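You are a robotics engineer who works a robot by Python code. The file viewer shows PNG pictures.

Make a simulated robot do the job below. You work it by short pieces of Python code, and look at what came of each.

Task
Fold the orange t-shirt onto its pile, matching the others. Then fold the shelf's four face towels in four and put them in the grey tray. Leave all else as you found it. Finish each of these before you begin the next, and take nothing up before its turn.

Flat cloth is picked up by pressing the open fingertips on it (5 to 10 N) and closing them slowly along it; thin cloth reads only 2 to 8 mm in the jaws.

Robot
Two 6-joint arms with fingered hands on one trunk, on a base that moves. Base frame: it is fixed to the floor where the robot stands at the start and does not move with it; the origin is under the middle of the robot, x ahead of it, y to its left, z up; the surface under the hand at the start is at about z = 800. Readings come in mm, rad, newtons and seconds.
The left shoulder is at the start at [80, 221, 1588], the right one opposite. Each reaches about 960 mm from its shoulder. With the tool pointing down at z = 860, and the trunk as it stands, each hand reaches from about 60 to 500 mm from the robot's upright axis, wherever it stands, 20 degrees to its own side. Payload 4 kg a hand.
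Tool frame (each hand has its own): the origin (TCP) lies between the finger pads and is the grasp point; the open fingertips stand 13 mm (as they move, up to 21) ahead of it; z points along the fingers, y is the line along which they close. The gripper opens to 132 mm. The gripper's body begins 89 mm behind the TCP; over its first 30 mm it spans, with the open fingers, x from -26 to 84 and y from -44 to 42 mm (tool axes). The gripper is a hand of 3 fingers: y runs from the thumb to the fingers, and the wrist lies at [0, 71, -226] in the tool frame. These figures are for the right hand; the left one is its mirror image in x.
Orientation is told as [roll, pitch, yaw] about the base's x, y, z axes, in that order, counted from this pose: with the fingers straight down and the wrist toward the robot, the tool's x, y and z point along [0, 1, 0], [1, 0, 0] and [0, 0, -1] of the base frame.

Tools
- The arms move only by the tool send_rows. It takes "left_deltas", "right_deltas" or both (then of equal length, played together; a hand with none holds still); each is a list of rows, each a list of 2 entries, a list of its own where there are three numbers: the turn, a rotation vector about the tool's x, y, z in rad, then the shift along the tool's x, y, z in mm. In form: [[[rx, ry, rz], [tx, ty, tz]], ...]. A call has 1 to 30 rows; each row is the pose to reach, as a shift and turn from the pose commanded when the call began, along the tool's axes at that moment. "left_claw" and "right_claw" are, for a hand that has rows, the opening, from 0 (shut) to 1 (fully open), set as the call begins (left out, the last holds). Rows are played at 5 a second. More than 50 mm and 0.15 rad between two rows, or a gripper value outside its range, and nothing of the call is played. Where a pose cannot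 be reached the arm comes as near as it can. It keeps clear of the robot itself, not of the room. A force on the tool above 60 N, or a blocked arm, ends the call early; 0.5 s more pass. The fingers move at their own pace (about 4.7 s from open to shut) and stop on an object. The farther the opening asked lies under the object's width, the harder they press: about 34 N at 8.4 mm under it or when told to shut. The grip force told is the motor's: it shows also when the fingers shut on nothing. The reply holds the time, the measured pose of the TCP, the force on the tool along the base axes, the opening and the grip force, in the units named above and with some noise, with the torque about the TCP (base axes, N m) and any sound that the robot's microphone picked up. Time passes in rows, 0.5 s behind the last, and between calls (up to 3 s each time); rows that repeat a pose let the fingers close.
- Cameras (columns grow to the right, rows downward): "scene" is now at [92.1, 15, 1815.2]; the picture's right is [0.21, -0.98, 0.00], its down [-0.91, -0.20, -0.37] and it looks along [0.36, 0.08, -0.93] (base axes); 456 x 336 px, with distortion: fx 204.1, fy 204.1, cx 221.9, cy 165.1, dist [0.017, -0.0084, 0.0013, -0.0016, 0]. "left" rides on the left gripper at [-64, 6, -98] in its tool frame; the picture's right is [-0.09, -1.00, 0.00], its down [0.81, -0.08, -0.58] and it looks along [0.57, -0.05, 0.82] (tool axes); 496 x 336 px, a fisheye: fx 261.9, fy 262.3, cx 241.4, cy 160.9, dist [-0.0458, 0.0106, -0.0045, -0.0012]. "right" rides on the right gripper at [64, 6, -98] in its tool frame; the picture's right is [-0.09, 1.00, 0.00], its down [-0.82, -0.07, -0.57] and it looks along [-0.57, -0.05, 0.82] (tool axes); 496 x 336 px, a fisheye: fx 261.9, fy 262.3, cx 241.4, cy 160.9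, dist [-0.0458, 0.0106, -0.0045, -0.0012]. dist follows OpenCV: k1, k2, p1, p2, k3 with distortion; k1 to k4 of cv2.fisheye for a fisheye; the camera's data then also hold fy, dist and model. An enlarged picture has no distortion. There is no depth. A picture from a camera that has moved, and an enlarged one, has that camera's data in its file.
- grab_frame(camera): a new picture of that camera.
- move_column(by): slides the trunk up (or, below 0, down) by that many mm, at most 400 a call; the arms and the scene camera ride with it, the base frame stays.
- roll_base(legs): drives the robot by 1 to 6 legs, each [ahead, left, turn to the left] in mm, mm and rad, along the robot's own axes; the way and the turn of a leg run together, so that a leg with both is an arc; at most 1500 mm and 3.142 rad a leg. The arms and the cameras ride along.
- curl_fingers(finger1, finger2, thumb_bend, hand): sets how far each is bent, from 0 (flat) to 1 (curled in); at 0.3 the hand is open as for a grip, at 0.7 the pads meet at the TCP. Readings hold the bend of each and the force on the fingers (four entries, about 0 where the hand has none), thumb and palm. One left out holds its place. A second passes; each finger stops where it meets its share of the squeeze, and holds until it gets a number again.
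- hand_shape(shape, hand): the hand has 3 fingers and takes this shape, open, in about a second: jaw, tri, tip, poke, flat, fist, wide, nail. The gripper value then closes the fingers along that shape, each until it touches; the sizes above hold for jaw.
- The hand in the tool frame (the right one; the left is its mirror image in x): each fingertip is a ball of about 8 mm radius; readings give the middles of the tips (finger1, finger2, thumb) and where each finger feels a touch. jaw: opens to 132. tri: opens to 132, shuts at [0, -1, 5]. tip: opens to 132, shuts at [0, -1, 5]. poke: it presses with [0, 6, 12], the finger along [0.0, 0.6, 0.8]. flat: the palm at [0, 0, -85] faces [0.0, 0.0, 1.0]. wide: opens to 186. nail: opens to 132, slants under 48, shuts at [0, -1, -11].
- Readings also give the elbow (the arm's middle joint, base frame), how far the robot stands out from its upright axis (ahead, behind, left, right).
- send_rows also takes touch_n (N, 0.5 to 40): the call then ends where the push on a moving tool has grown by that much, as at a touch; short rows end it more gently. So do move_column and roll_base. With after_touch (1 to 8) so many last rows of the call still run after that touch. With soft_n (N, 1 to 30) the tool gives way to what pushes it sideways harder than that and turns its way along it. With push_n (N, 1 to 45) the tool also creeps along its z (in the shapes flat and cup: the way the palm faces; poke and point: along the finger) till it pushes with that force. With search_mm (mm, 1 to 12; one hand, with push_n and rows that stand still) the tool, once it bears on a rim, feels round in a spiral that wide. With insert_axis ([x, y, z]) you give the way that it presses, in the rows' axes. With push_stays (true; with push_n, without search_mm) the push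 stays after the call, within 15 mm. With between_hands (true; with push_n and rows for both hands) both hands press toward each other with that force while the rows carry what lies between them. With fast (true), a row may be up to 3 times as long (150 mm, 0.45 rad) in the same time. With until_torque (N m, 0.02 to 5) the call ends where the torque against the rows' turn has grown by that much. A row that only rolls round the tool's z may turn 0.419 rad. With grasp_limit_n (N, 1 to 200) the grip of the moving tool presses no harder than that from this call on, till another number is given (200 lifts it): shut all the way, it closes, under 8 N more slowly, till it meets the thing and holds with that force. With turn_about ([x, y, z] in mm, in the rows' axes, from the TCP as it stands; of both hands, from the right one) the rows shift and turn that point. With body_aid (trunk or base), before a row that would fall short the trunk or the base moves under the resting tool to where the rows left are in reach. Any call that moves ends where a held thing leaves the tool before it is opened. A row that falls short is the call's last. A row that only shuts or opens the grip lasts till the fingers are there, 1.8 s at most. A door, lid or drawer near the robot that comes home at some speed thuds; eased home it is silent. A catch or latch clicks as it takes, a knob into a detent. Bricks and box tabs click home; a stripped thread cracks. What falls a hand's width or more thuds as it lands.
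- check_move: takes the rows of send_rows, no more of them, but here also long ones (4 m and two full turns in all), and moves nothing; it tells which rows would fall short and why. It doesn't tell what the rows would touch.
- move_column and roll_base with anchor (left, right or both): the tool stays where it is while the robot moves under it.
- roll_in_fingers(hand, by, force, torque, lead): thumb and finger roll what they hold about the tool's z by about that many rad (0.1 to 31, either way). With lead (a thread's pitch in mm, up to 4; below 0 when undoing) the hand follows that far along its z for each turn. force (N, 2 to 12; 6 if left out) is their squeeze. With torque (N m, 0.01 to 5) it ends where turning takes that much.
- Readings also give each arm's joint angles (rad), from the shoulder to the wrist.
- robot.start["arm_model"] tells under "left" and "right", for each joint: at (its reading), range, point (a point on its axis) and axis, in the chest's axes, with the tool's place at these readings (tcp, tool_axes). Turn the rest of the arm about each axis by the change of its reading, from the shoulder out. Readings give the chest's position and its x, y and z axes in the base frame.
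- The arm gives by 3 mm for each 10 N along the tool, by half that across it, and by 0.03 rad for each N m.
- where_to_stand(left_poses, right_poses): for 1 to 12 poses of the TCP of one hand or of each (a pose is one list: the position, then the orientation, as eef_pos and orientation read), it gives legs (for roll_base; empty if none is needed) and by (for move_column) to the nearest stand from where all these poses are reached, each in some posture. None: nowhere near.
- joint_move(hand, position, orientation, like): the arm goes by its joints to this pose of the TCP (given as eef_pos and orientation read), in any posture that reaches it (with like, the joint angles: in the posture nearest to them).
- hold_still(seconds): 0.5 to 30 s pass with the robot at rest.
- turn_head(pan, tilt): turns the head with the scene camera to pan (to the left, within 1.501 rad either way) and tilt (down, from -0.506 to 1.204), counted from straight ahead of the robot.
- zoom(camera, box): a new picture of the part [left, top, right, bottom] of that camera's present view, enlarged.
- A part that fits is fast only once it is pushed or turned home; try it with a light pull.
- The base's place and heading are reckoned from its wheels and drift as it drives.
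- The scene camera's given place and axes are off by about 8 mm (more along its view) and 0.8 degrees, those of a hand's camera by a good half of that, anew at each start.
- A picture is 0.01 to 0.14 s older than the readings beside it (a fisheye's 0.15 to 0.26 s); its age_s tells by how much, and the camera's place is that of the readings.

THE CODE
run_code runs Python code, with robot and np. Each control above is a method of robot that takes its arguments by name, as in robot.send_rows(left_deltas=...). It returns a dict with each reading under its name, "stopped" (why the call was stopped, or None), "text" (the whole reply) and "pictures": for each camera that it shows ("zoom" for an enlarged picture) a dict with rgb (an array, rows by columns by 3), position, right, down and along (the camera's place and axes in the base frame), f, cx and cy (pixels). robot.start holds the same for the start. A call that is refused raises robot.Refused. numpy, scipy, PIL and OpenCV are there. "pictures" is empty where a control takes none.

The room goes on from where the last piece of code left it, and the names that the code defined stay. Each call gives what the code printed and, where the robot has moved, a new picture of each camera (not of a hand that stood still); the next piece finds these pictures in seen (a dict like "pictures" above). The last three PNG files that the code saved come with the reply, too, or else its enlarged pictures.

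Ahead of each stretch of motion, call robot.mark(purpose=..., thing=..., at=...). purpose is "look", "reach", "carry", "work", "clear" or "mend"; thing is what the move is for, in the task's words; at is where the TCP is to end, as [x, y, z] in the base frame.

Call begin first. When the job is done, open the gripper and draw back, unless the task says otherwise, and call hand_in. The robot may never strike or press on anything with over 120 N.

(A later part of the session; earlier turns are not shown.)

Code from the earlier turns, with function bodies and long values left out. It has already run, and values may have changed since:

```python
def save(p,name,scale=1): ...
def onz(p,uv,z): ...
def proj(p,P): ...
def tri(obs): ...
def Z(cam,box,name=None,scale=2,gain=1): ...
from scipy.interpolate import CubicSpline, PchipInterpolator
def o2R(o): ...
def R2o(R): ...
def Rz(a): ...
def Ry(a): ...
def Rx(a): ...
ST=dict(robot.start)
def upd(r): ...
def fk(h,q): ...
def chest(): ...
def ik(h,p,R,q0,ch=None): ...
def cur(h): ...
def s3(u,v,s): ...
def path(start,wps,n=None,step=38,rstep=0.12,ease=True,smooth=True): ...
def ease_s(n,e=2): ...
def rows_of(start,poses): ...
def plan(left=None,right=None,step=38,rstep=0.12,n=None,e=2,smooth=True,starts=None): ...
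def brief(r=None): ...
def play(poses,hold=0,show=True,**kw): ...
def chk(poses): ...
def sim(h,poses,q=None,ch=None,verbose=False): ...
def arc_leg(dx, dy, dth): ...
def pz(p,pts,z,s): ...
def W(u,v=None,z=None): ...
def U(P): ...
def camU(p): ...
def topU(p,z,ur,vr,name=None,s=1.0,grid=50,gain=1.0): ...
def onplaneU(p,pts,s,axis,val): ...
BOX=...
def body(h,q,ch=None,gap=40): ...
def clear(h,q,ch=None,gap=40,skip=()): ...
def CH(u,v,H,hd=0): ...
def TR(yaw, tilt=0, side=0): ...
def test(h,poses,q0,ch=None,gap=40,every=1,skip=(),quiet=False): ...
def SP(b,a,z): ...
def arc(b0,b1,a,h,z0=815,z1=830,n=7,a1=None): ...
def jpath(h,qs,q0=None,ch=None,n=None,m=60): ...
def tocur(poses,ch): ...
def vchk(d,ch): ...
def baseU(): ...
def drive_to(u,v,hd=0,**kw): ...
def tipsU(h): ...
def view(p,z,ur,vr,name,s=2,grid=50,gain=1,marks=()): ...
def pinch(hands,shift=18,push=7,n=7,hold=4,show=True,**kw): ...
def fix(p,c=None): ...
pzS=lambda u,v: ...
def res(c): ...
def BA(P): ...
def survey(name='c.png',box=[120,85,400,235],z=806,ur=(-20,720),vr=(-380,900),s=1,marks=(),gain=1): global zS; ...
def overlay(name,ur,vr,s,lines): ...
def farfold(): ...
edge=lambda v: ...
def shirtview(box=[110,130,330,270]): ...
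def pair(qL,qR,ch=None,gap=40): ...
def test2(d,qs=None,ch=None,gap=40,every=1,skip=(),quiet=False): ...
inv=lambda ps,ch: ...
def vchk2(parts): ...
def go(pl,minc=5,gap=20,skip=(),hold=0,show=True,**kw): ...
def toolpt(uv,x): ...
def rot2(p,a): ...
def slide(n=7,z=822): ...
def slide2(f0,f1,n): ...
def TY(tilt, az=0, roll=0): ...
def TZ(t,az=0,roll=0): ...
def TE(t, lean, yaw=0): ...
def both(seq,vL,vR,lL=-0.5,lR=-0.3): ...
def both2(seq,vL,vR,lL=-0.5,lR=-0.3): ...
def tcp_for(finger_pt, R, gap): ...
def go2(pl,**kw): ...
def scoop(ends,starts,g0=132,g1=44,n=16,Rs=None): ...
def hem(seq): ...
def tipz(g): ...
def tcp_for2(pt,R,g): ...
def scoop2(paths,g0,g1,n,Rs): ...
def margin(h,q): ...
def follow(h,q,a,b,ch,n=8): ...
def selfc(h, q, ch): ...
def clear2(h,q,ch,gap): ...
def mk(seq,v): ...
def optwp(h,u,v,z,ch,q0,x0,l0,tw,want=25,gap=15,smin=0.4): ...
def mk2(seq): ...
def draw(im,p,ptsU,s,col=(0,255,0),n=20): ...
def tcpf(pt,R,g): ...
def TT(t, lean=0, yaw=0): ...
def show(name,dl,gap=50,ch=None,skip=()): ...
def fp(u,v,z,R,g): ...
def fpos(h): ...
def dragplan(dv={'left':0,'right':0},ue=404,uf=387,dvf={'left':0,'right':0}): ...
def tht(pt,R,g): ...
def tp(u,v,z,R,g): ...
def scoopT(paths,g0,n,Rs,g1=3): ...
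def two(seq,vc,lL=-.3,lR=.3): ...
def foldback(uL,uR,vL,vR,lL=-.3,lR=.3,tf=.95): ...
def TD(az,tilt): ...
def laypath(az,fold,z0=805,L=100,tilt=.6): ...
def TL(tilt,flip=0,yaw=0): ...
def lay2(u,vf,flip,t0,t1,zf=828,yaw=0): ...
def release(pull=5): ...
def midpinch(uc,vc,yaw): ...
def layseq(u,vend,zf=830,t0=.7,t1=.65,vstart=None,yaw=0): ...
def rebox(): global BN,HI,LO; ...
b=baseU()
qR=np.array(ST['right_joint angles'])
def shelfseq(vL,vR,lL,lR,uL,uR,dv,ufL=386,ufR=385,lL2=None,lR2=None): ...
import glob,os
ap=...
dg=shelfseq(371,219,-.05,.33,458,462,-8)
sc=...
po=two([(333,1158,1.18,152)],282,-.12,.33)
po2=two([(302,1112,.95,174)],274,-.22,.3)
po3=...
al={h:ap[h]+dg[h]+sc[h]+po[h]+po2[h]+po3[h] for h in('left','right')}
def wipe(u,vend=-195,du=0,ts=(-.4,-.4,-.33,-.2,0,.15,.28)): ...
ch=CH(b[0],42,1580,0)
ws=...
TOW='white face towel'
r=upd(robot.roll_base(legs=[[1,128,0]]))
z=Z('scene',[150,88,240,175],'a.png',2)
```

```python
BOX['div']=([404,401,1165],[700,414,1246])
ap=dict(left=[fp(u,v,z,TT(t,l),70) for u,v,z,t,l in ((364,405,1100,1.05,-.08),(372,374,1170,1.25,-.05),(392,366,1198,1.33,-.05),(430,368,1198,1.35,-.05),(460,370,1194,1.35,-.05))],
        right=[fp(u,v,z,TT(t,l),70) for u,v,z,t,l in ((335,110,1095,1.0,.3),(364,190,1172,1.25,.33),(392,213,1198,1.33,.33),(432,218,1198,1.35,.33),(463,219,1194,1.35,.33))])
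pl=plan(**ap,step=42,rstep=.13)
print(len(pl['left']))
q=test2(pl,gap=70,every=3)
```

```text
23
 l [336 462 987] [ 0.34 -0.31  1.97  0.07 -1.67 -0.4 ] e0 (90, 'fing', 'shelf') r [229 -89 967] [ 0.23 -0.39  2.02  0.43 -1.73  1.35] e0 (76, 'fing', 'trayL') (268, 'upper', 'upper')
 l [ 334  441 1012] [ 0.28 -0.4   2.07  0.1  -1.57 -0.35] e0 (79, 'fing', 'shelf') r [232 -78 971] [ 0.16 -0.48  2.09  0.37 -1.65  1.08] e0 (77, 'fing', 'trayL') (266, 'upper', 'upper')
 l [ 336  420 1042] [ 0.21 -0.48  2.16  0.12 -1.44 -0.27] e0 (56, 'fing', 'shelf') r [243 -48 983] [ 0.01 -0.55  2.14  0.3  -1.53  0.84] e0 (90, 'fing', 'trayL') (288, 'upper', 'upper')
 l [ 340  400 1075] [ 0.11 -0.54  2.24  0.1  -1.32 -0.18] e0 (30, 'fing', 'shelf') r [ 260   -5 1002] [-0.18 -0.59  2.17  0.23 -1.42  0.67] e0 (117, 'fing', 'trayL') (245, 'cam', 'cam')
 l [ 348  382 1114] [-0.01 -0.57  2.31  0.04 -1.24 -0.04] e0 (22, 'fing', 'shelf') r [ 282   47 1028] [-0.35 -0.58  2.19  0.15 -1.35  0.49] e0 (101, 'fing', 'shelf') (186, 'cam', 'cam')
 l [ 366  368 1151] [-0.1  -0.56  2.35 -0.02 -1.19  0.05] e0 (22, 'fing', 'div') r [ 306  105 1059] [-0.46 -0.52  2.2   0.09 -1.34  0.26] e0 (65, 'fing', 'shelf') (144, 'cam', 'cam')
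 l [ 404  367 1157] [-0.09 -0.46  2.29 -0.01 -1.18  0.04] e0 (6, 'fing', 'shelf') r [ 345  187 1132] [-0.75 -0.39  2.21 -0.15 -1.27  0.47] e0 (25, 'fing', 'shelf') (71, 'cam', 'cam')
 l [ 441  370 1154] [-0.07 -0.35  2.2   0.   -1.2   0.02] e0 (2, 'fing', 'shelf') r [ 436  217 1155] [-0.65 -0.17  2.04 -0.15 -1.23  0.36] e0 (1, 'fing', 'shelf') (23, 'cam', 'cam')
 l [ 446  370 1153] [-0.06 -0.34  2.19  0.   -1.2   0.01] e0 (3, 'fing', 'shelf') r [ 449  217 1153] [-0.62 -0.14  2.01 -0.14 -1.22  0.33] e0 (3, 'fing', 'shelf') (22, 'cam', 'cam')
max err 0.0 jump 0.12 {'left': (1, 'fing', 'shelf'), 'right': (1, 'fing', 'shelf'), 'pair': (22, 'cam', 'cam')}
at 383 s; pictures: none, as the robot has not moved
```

```python
ap=dict(left=[fp(u,v,z,TT(t,l),70) for u,v,z,t,l in ((364,405,1100,1.05,-.08),(372,374,1168,1.25,-.05),(392,366,1192,1.33,-.05),(430,368,1192,1.35,-.05),(460,370,1189,1.35,-.05))],
        right=[fp(u,v,z,TT(t,l),70) for u,v,z,t,l in ((335,110,1095,1.0,.3),(362,190,1170,1.25,.33),(392,213,1192,1.33,.33),(432,218,1192,1.35,.33),(463,219,1189,1.35,.33))])
pl=plan(**ap,step=42,rstep=.13,e=3)
robot.mark(purpose='reach',thing=TOW,at=list(pl['right'][-1][0]))
r=go(pl,gap=70,minc=2,right_claw=.53,left_claw=.53,show=False)
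print(fpos('left').round(),fpos('right').round(),ST['left_wrist_force'],ST['right_wrist_force'])
save(r['pictures']['left'],'a.png',2); save(r['pictures']['right'],'b.png',2)
z=Z('scene',[140,120,250,200],'c.png',2)
```

```text
rows 23 clear (6, 'fing', 'shelf', 'left', 20) ikerr 0.0 reach True
[ 461.  368. 1189.] [ 464.  217. 1189.] [0.0, 2.3, -0.4] [-2.3, -0.2, -0.4]
Traceback (most recent call last):
  File "code182", line 7, in <module>
    save(r['pictures']['left'],'a.png',2); save(r['pictures']['right'],'b.png',2)
         ~~~~~~~~~~~~~^^^^^^^^
KeyError: 'left'
at 389 s; pictures: scene, right, left
```

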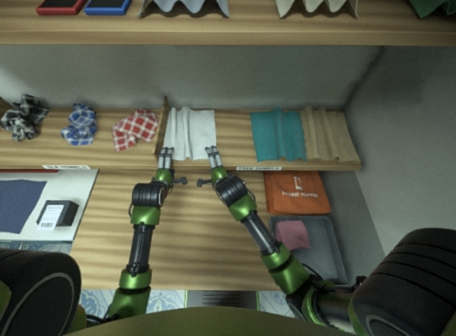

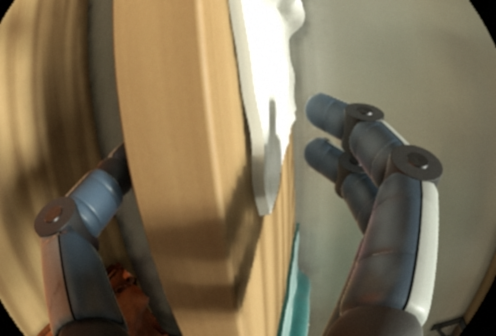

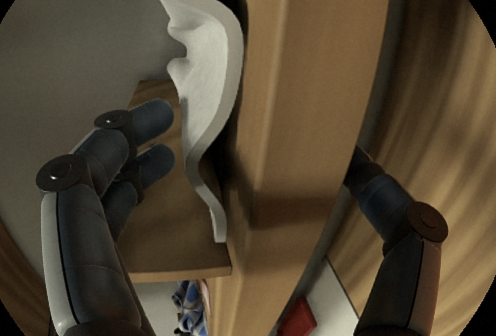

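```python
z=Z('scene',[150,130,240,196],'c.png',2)
print(tipsU('left').round(),tipsU('right').round(),ST['left_finger forces'],ST['right_finger forces'])
```

```text
[[ 460.  355. 1189.]
 [ 462.  380. 1189.]
 [ 440.  368. 1105.]] [[ 460.  228. 1190.]
 [ 469.  205. 1188.]
 [ 444.  217. 1104.]] [0.0, 0.1, 0.0, 0.0, 0.0, 0.1] [0.0, 0.1, 0.0, 0.0, 0.0, 0.0]
at 389 s; pictures: c.png
```

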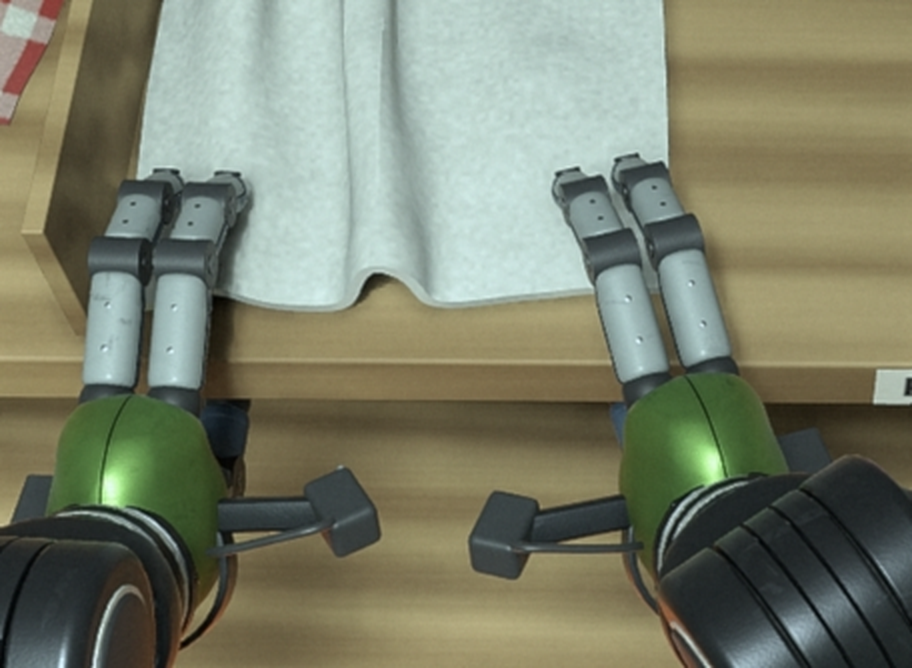

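```python
pl={}
for h in('left','right'):
    p,R=cur(h); pl[h]=[(p+np.array([0,0,-d]),R) for d in (5,10,14,17,20,22,24)]
robot.mark(purpose='work',thing=TOW,at=list(pl['right'][-1][0]))
r=go(pl,gap=70,minc=0,skip=('shelf',),touch_n=4,show=False)
print(fpos('left').round(1),fpos('right').round(1),ST['left_wrist_force'],ST['right_wrist_force'],ST['left_finger forces'],ST['right_finger forces'])
```

```text
rows 7 clear (10, 'fing', 'div', 'left', 0) ikerr 0.0 reach True
left pos [513.6, 264.6, 1129.9] ori [-0.044, -1.351, -0.22] F [-0.5, 2.3, 2.2] gap 70.6 grip 0.0 q [-0.068, -0.358, 0.0, 2.135, -0.002, -1.124, 0.019]
right pos [484.7, 114.4, 1128.9] ori [0.344, -1.354, -0.232] F [-1.3, -0.5, 3.8] gap 71.1 grip 0.0 q [-0.625, -0.155, 0.0, 1.955, -0.148, -1.141, 0.349]
t 390.9 base [-46.8, 190.1, -0.214] chest [-45.4, 188.0, 1580.0] stopped: stopped in row 7 (right hand): the force on the tool changed by as much as was asked; the commanded pose now lies on the row's line, as far along as the tool got
[ 459.5  367.5 1171.7] [ 463.4  217.  1171.7] [-0.5, 2.3, 2.2] [-1.3, -0.5, 3.8] [0.0, 0.0, 0.0, 0.0, 0.1, 0.0] [0.0, 0.0, 0.1, 0.1, 0.1, 0.0]
at 391 s; pictures: scene, right, left
```

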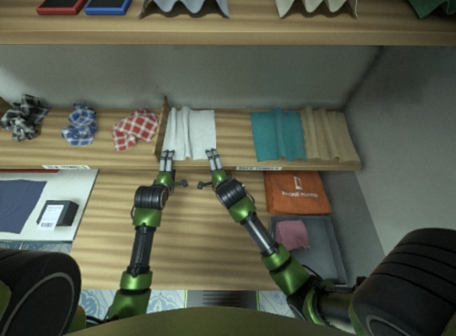

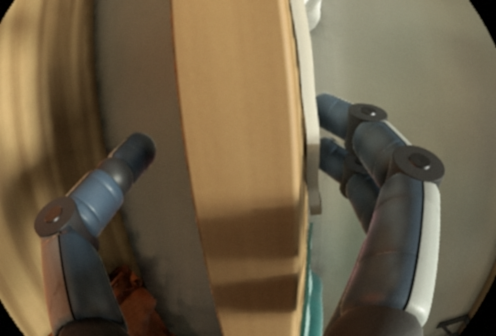

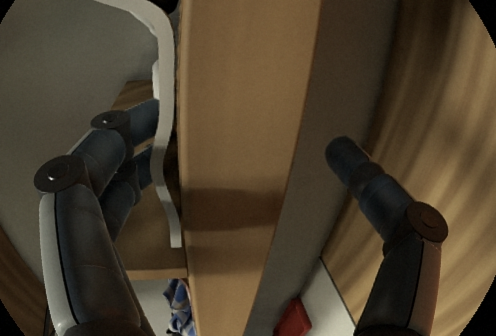

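```python
def drag2(uf,dv,ls,t0=1.35,t1=1.65,dz0={'left':0,'right':0},ue=404):
    pl={}
    for h in uf:
        p,R=cur(h); f=U(p+R@np.array([0,43,5.])); ps=[]
        for s in (.03,.11,.24,.39,.55,.7,.83,.93,.98,1):
            u=f[0]+(uf[h]-f[0])*s; dz=dz0[h]*min(1,s*8)+4*np.clip((ue-u)/14,0,1)
            l=ls[h] if np.isscalar(ls[h]) else ls[h][0]+(ls[h][1]-ls[h][0])*s
            ps.append(fp(u,f[1]+dv[h]*s,f[2]+dz,TT(t0+(t1-t0)*s,l),70))
        pl[h]=ps
    return pl
pl=drag2({'left':388,'right':384},{'left':-4,'right':-18},{'left':-.05,'right':.33},dz0={'left':-.5,'right':0})
robot.mark(purpose='work',thing=TOW,at=list(pl['right'][-1][0]))
r=go(pl,gap=70,minc=3,skip=('shelf',),show=False)
print(tipsU('left').round(),tipsU('right').round(),ST['left_wrist_force'],ST['right_wrist_force'])
z=Z('scene',[150,130,240,196],'c.png',2)
```

```text
rows 10 clear (11, 'fing', 'div', 'left', 0) ikerr 0.0 reach True
[[ 388.  352. 1173.]
 [ 388.  376. 1173.]
 [ 393.  364. 1087.]] [[ 380.  210. 1173.]
 [ 388.  187. 1173.]
 [ 390.  198. 1086.]] [0.0, 2.1, -0.3] [-2.7, -0.1, -0.2]
at 394 s; pictures: scene, right, left, c.png
```

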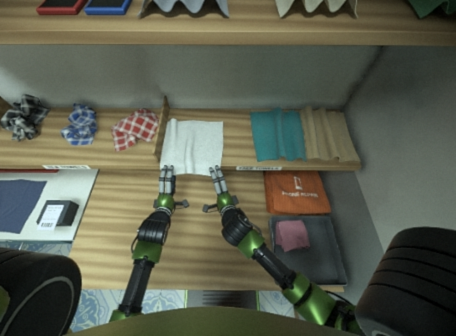

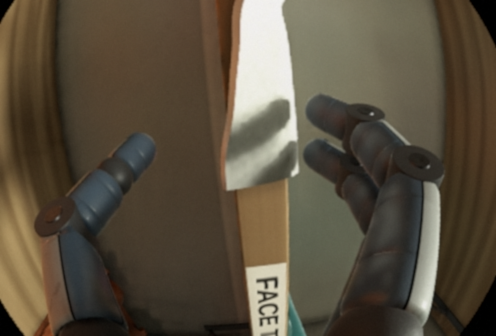

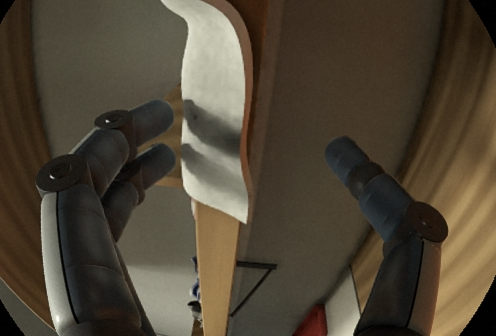

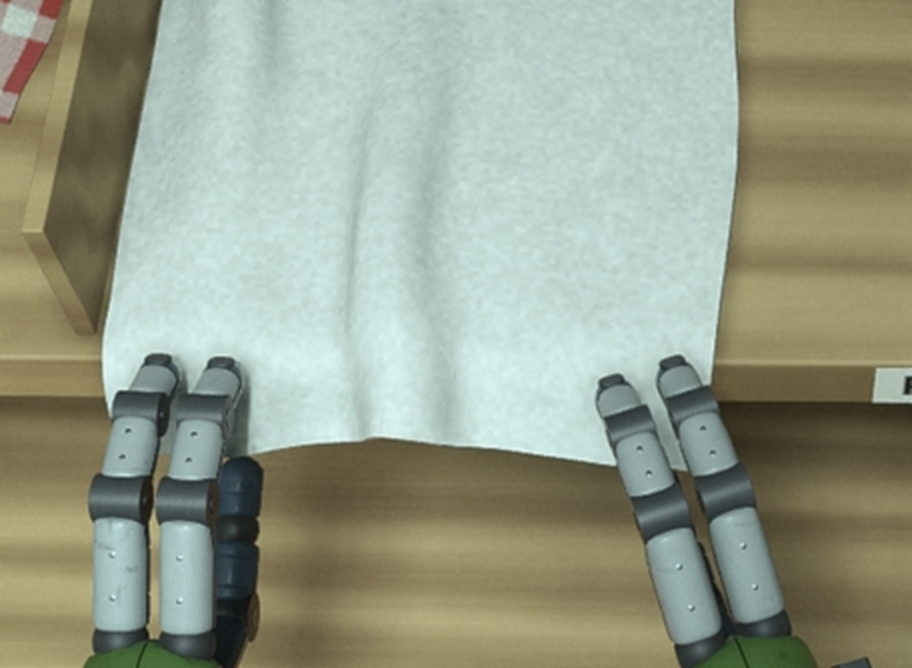

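```python
print('R corner',U(tri([(seen['right'],(227,189)),(fix(z),s3(686,470,2))])) if False else '')
for vv in (170,175,180): print('R',onplaneU(seen['right'],[(227,189)],1,1,vv).round())
for vv in (392,396,400): print('L',onplaneU(seen['left'],[(247,222)],1,1,vv).round())
print(onplaneU(fix(z),[(686,470),(615,466),(250,456)],2,2,1130).round())
print('L edge at thumb v',onplaneU(seen['left'],[(243,150),(246,120),(244,180)],1,1,364).round())
```

```text
R corner 
R [[ 408.  170. 1120.]]
R [[ 395.  175. 1121.]]
R [[ 383.  180. 1121.]]
L [[ 370.  392. 1124.]]
L [[ 374.  396. 1124.]]
L [[ 378.  400. 1124.]]
[[ 376.  188. 1130.]
 [ 378.  214. 1130.]
 [ 381.  349. 1130.]]
L edge at thumb v [[ 387.  364. 1130.]
 [ 421.  364. 1130.]
 [ 364.  364. 1128.]]
at 394 s; pictures: none, as the robot has not moved
```

```python
def scoop2(vs,ls,uend={'left':370,'right':369},n=12):
    pl={}
    for h in vs:
        p,R=cur(h); t0=U(p+R@np.array([0,-44,4.]))
        pts=np.array([(t0[0],t0[2],1.65),(395,1104,1.64),(390,1120,1.56),((390+uend[h])/2-1,1139,1.45),(uend[h],1157,1.35)])
        f=PchipInterpolator(np.linspace(0,1,5),pts); ps=[]
        for i in range(1,n+1):
            x=i/n; u,z,t=f(x); ps.append(tp(u,t0[1]+(vs[h]-t0[1])*min(1,2*x),z,TT(t,ls[h]),70-67*x))
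        pl[h]=ps
    return pl
pl=scoop2({'left':371,'right':205},{'left':-.05,'right':.33})
robot.mark(purpose='reach',thing=TOW,at=list(pl['right'][-1][0]))
r=go2(pl,gap=40,minc=3,skip=('shelf',),left_claw=0,right_claw=0,grasp_limit_n=12,hold=1,show=False)
print(tipsU('left').round(),tipsU('right').round(),ST['left_wrist_force'],ST['right_wrist_force'],ST['left_finger_gap'],ST['right_finger_gap'],ST['left_grip_force'],ST['right_grip_force'])
z=Z('scene',[150,130,240,196],'c.png',2)
```

```text
rows 12 clear (14, 'fing', 'div', 'left', 4) ikerr 0.0 reach True
[[ 375.  359. 1171.]
 [ 376.  383. 1171.]
 [ 372.  371. 1159.]] [[ 372.  217. 1175.]
 [ 379.  195. 1172.]
 [ 372.  205. 1160.]] [0.4, 2.3, -0.6] [-2.2, -0.4, -0.5] 0.0 0.0 12.0 12.5
at 398 s; pictures: scene, right, left, c.png
```

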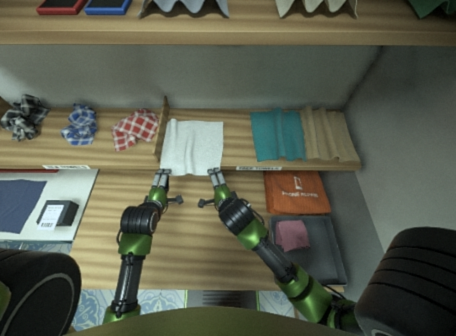

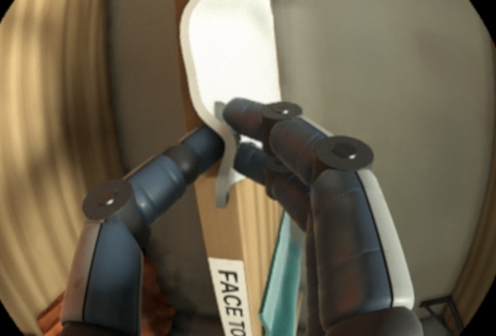

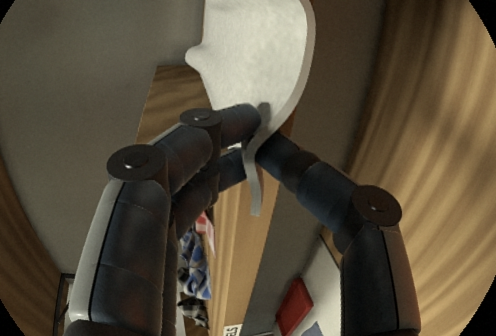

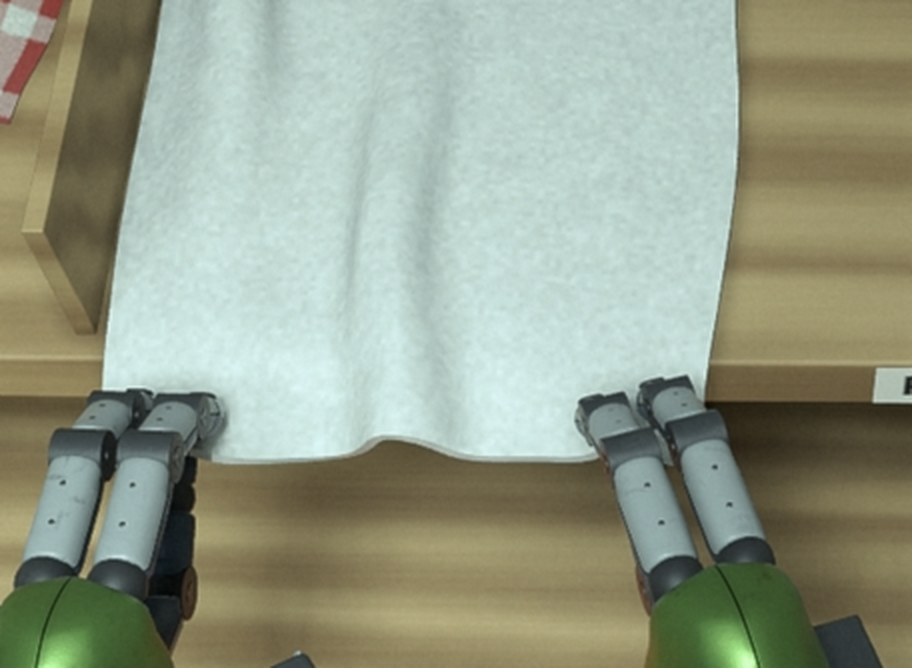

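```python
def cat(*ds): return {h:sum((list(d[h]) for d in ds),[]) for h in ds[0]}
VC=272
wp=cat(two([(333,1158,1.18,170)],285,-.12,.33),two([(302,1112,.95,180)],279,-.22,.3),two([(272,1058,.72,188)],VC))
pl=plan(**wp,step=24,rstep=.09,e=3)
robot.mark(purpose='carry',thing=TOW,at=list(pl['right'][-1][0]))
r=go2(pl,gap=5,minc=3,show=False)
print(U(cur('left')[0]).round(),U(cur('right')[0]).round(),ST['left_wrist_force'],ST['right_wrist_force'],ST['left_finger_gap'],ST['right_finger_gap'])
z=Z('scene',[150,150,260,260],'c.png',2)
```

```text
rows 11 clear (22, 'fing', 'shelf', 'right', 0) ikerr 0.0 reach True
[ 272.  367. 1058.] [ 272.  178. 1058.] [0.4, 0.0, 0.3] [-0.2, 0.2, 0.0] 0.0 0.0
at 401 s; pictures: scene, right, left, c.png
```

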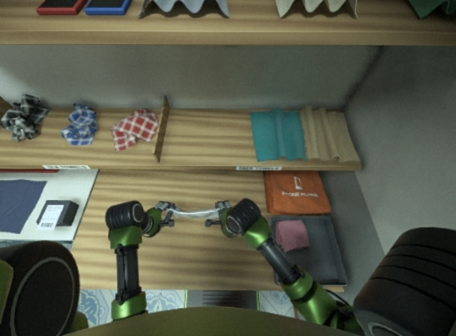

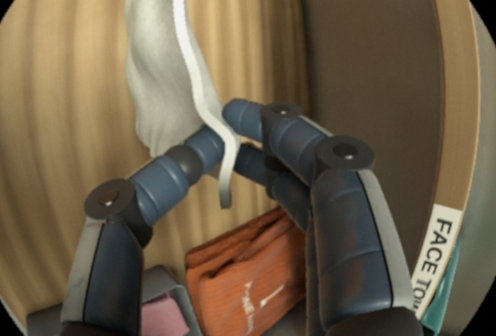

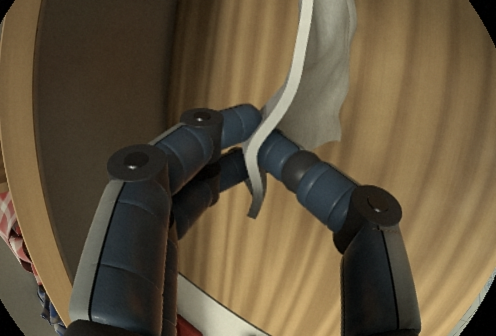

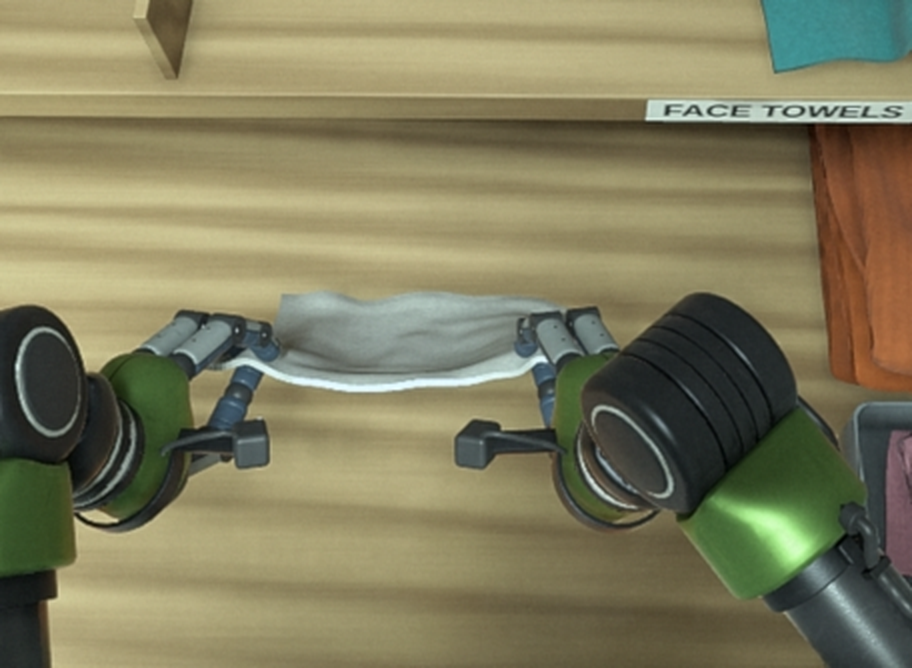

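```python
z=Z('scene',[150,150,260,260],'c.png',2)
r=robot.grab_frame(camera='right'); save(r['pictures']['right'],'b.png',2)
r=robot.grab_frame(camera='left'); save(r['pictures']['left'],'a.png',2)
```

```text
at 405 s; pictures: c.png, b.png, a.png
```

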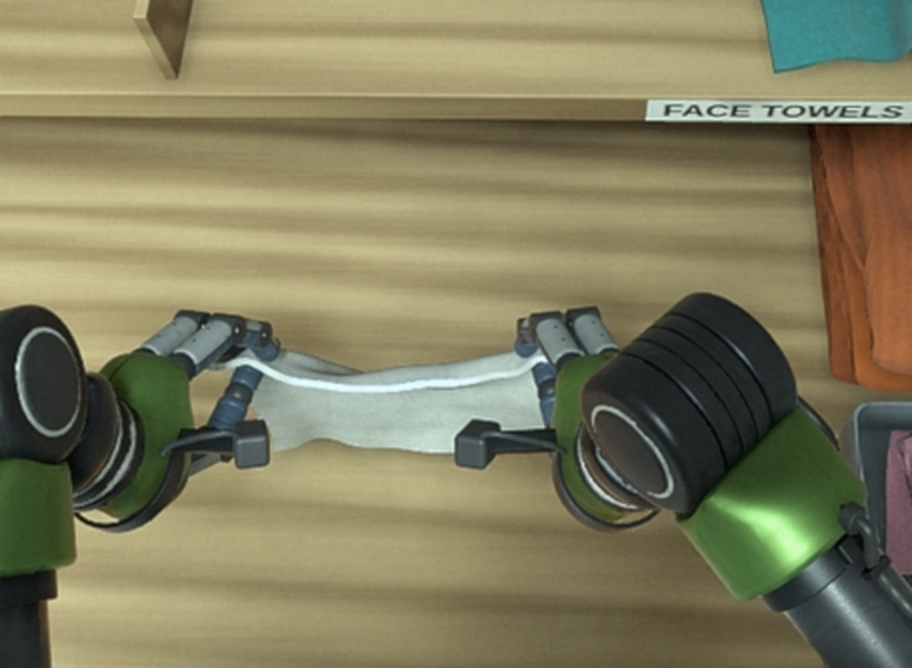

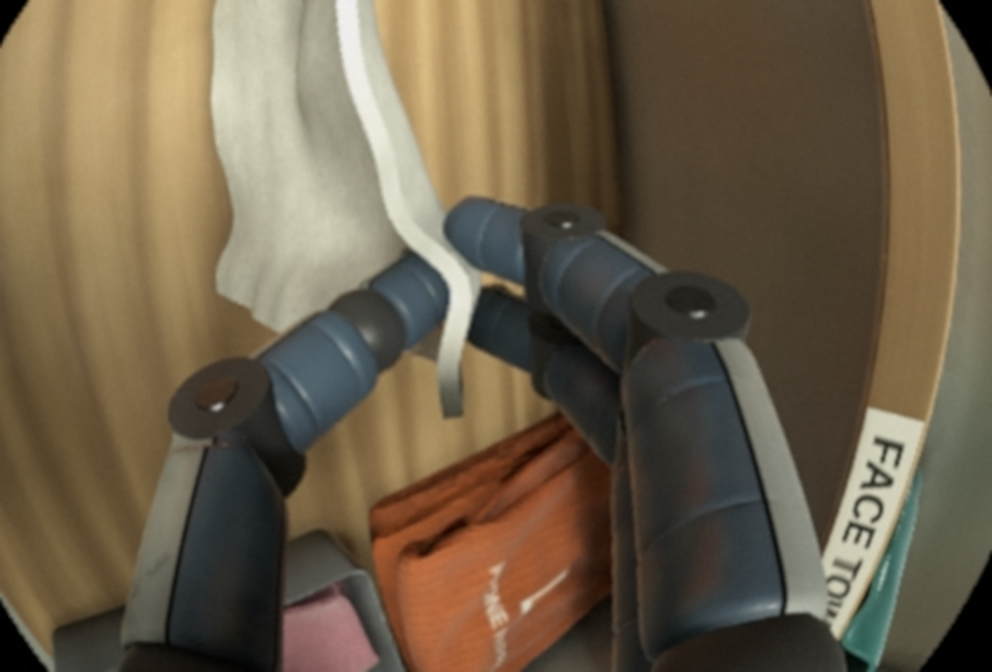

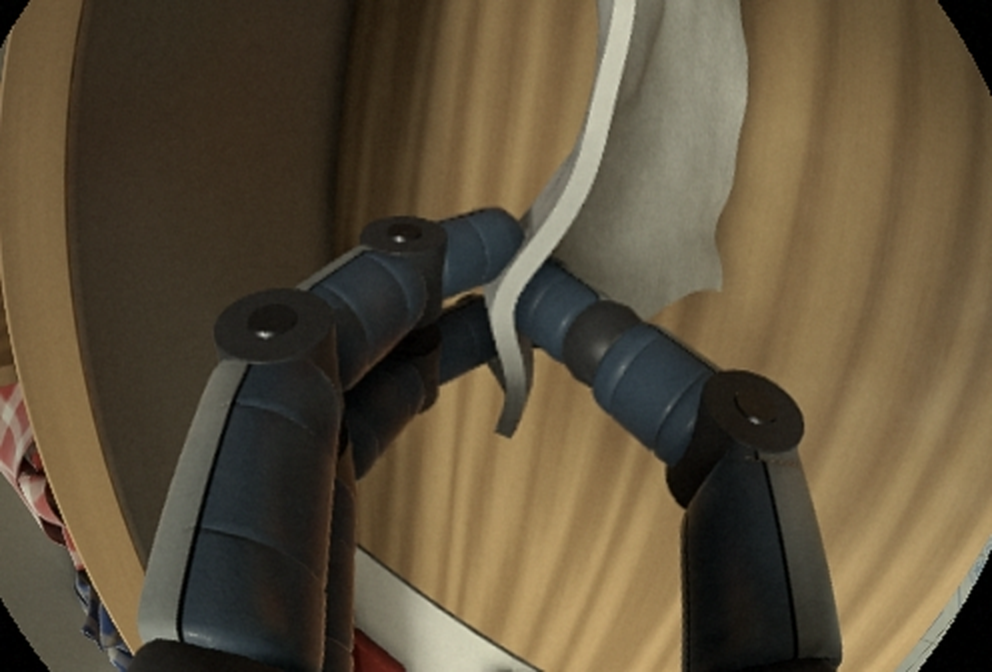

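```python
wp=two([(276,1043,.72,192),(292,1026,.72,194),(320,998,.72,195),(356,960,.72,195),(392,922,.72,195)],VC)
pl=plan(**wp,step=20,e=2)
robot.mark(purpose='work',thing=TOW,at=list(pl['right'][-1][0]))
r=go2(pl,gap=5,minc=3,show=False)
print(U(cur('left')[0]).round(),U(cur('right')[0]).round(),ST['left_wrist_force'],ST['right_wrist_force'])
z=Z('scene',[150,160,260,250],'c.png',2)
view(fix(z),804,(200,450),(100,450),'b.png',s=2.6,grid=25)
```

```text
rows 12 clear (39, 'wrist', 'shelf', 'right', 11) ikerr 0.0 reach True
[392. 369. 922.] [392. 175. 921.] [-0.2, 0.3, 0.2] [-0.3, 0.5, 0.2]
at 409 s; pictures: scene, right, left, c.png, b.png
```

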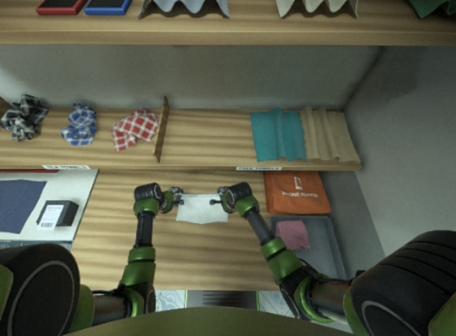

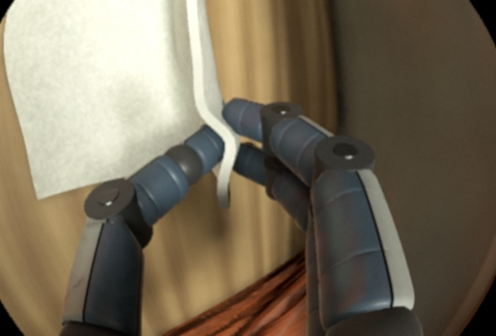

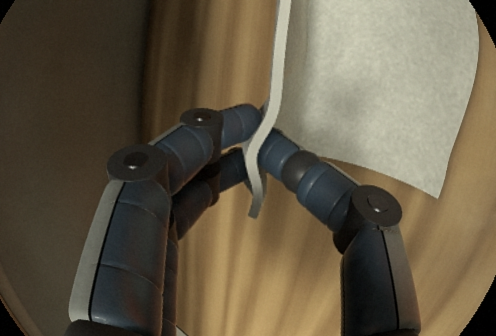

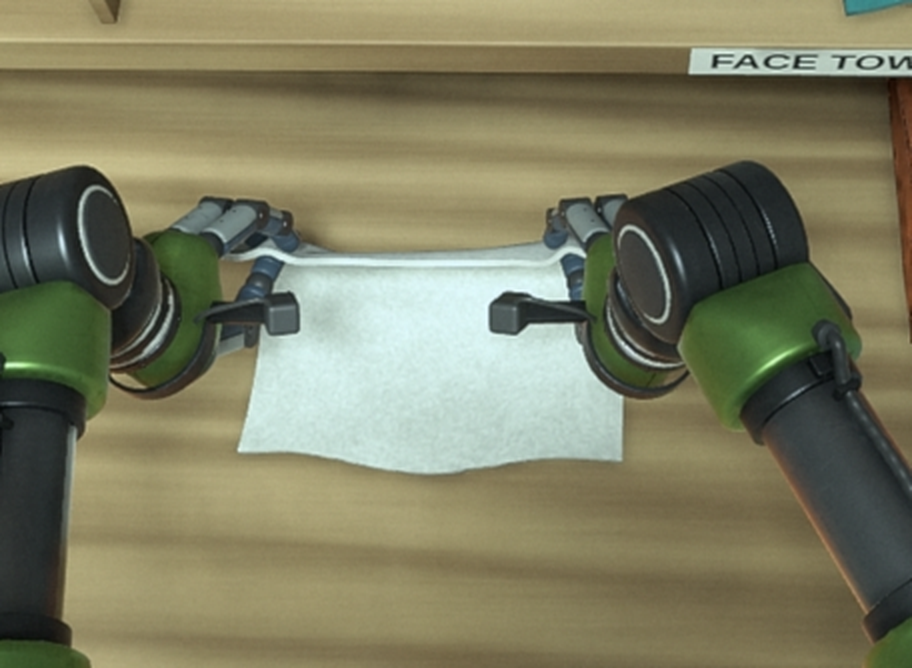

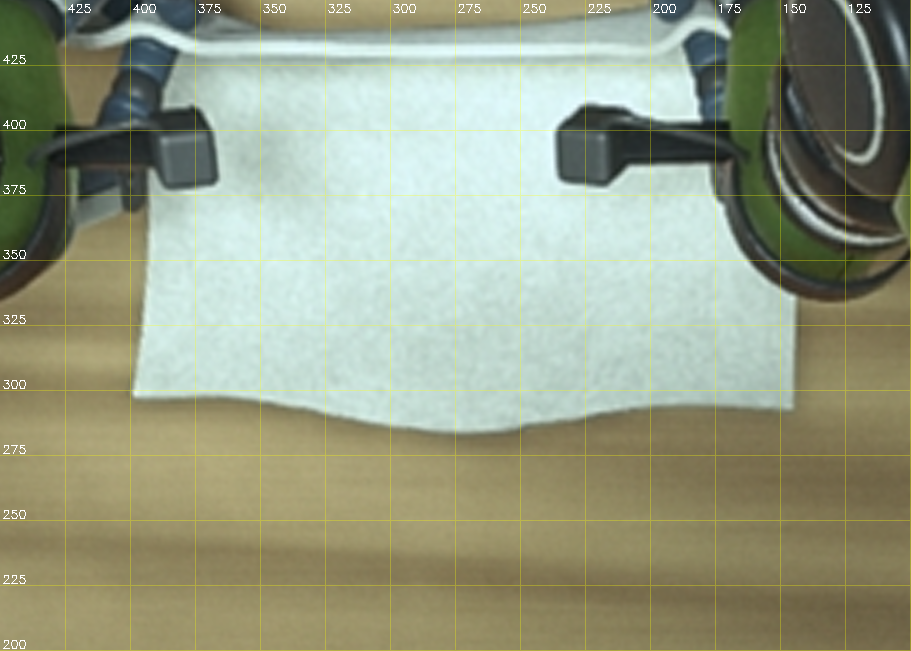

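```python
wp=foldback(310,306,370,174)
pl=plan(**wp,step=17,e=2)
robot.mark(purpose='work',thing=TOW,at=list(pl['right'][-1][0]))
r=go2(pl,gap=5,minc=3,show=False)
print(U(cur('left')[0]).round(),U(cur('right')[0]).round(),ST['left_wrist_force'],ST['right_wrist_force'],tipsU('left').round(),tipsU('right').round())
z=Z('scene',[150,160,260,250],'c.png',2)
view(fix(z),806,(230,480),(100,450),'b.png',s=2.6,grid=25)
```

```text
rows 10 clear (45, 'wrist', 'shelf', 'right', 0) ikerr 0.0 reach True
[310. 369. 824.] [306. 174. 824.] [0.0, 0.5, 0.4] [-0.7, 0.6, 0.3] [[314. 356. 825.]
 [320. 379. 822.]
 [309. 368. 814.]] [[311. 186. 827.]
 [318. 163. 824.]
 [306. 175. 815.]]
at 412 s; pictures: scene, right, left, c.png, b.png
```

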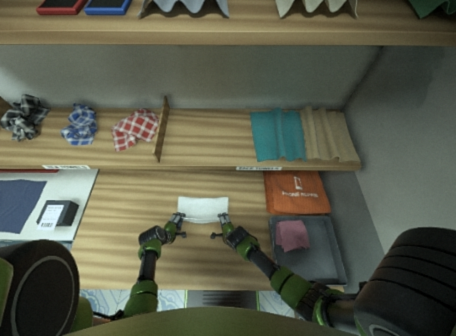

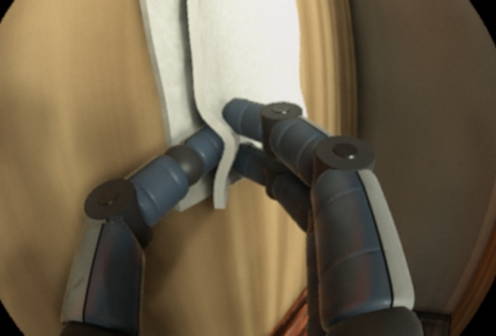

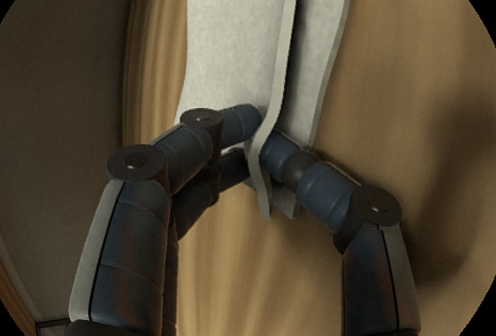

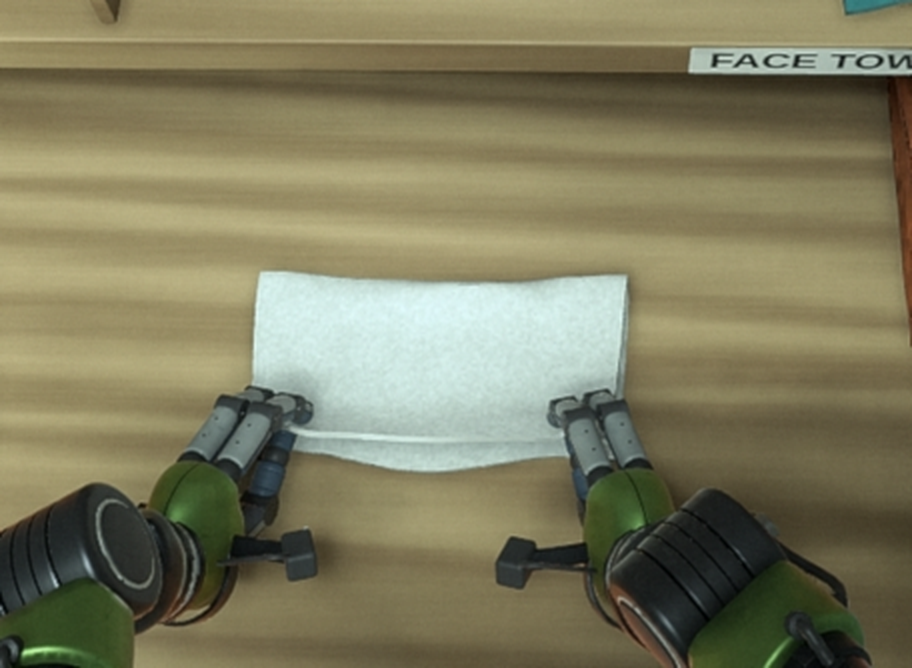

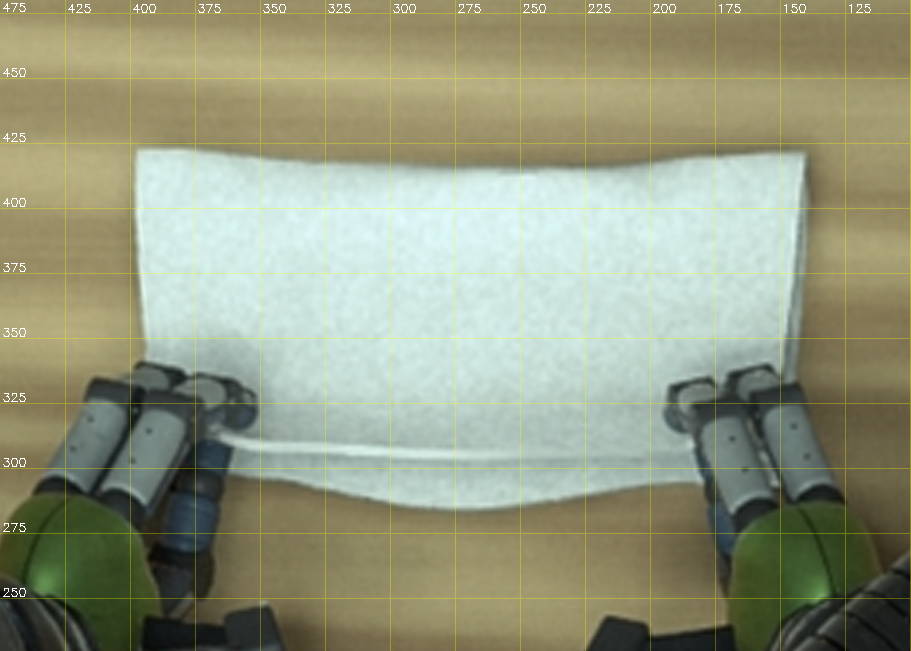

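```python
def release2(pull,endL,endR,midR):
    pl={}
    for h in('left','right'):
        p,R=cur(h); x=U(p); pl[h]=[(W(x[0]-pull[h]*s,x[1],x[2]+s),R) for s in (.5,1)]
    go2(pl,gap=5,minc=0,show=False)
    pl={}
    for h,o,l in(('left',1,-.3),('right',-1,.3)):
        p,R=cur(h); t0=U(p+R@np.array([0,-9,4.])); z0=817
        pl[h]=[tp(t0[0]+du,t0[1]+o*dv,z0+dz,TT(t,l),g) for du,dv,dz,t,g in ((0,0,0,.95,3),(0,0,0,.93,9),(0,1,0,.9,15),(0,4,0,.86,20),(-1,11,0,.81,26),(-2,21,0,.76,26),(-4,32,1,.71,26),(-7,42,4,.66,26))]
    st={h:pl[h][-1] for h in pl}
    p2=plan(left=endL,right=midR+endR,starts=st,step=30,rstep=.13,e=2)
    pl=cat(pl,p2)
    return pl
endL=[(W(285,425,860),TT(.62,-.22)),(W(300,440,950),TT(.7,-.1))]
midR=[(W(296,125,862),TT(.5,.28,-.1))]
endR=[(W(300,135,900),TT(.22,.18,-.7))]
robot.mark(purpose='work',thing=TOW,at=list(W(299,174,825)))
pl=release2({'left':8,'right':7},endL,endR,midR)
robot.mark(purpose='clear',thing=TOW,at=list(pl['right'][-1][0]))
r=go2(pl,gap=26,minc=3,left_claw=.2,right_claw=.2,show=False)
z=Z('scene',[160,170,250,240],'c.png',2)
view(fix(z),806,(230,480),(100,450),'b.png',s=2.6,grid=25)
```

```text
rows 2 clear (45, 'flange', 'table', 'left', 0) ikerr 0.0 reach True
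rows 17 clear (48, 'flange', 'table', 'left', 0) ikerr 0.0 reach True
at 416 s; pictures: scene, right, left, c.png, b.png
```

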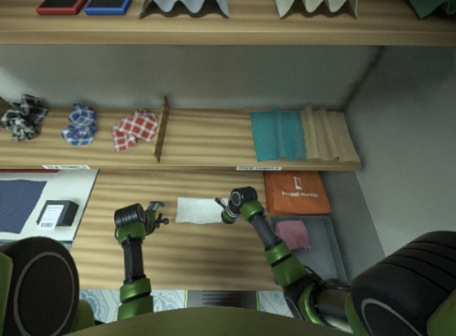

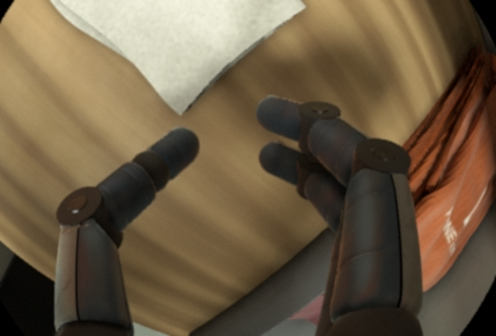

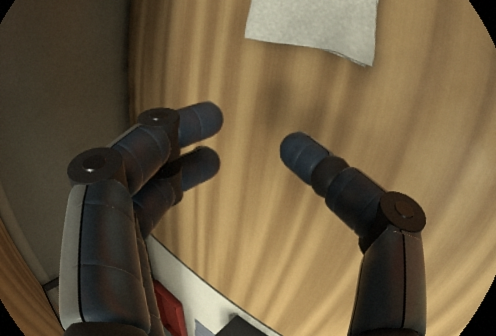

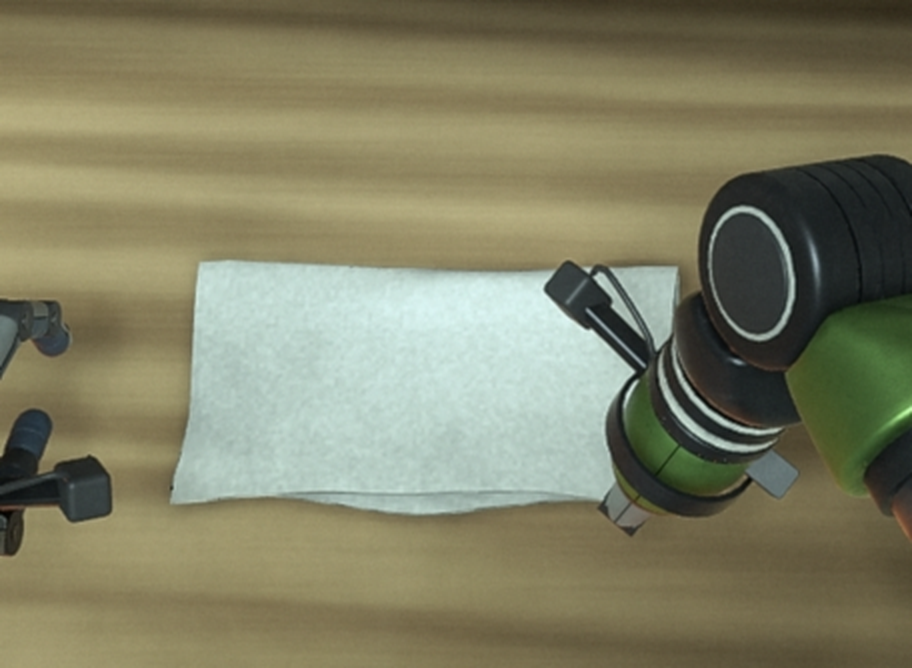

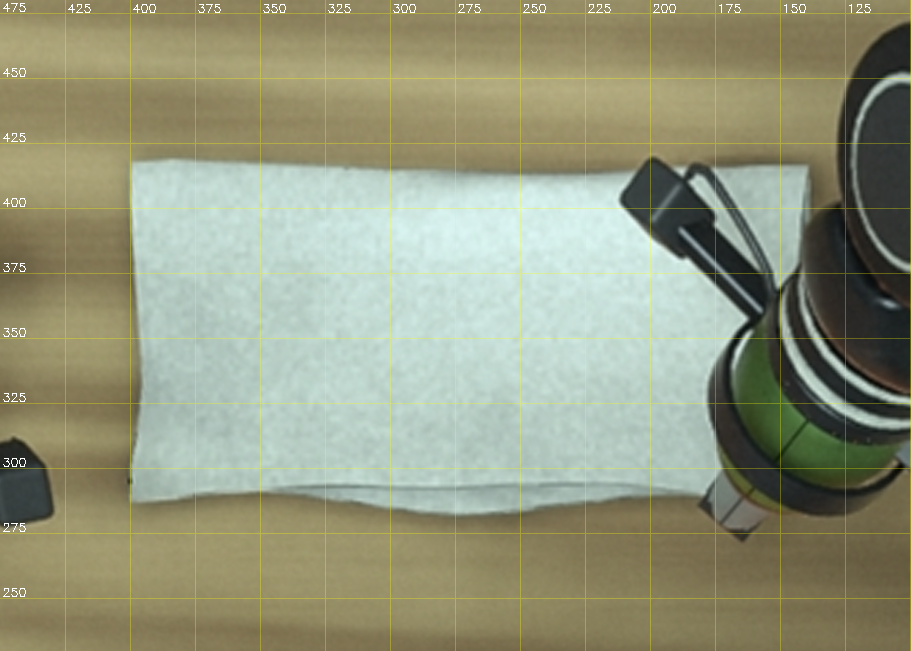

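```python
def midpinch2(uc,vc,yaw,via=(),claw=.45,lim=20):
    R=TL(0,0,yaw)
    pl=plan(right=list(via)+[(W(uc,vc,842),R),(W(uc,vc,821),R)],step=26,rstep=.13,e=3)
    robot.mark(purpose='reach',thing=TOW,at=list(pl['right'][-1][0]))
    r=go(pl,gap=60,show=False,right_claw=claw)
    print(tipsU('right').round(),ST['right_wrist_force'])
    p,R=cur('right')
    robot.mark(purpose='work',thing=TOW,at=list(p))
    r=play({'right':[(p,R)]*13},push_n=7,right_claw=0.0,grasp_limit_n=lim,show=False)
    print(U(cur('right')[0]).round(),tipsU('right').round(),ST['right_wrist_force'],ST['right_finger_gap'],ST['right_grip_force'],r['stopped'])
    return r
r=midpinch2(351,265,0,via=[(W(335,225,885),TL(-.03,0,.2))])
z=Z('scene',[160,170,250,240],'c.png',2)
view(fix(z),806,(230,480),(100,450),'b.png',s=2.6,grid=25)
```

```text
rows 12 clear (9, 'flange', 'shelf', 'right', 6) ikerr 0.0 reach True
[[362. 228. 817.]
 [339. 229. 816.]
 [351. 304. 818.]] [0.9, 1.2, 0.4]
[352. 266. 820.] [[364. 255. 815.]
 [340. 256. 815.]
 [352. 278. 817.]] [0.1, -0.3, 6.6] 10.8 19.6 None
at 425 s; pictures: scene, right, c.png, b.png
```

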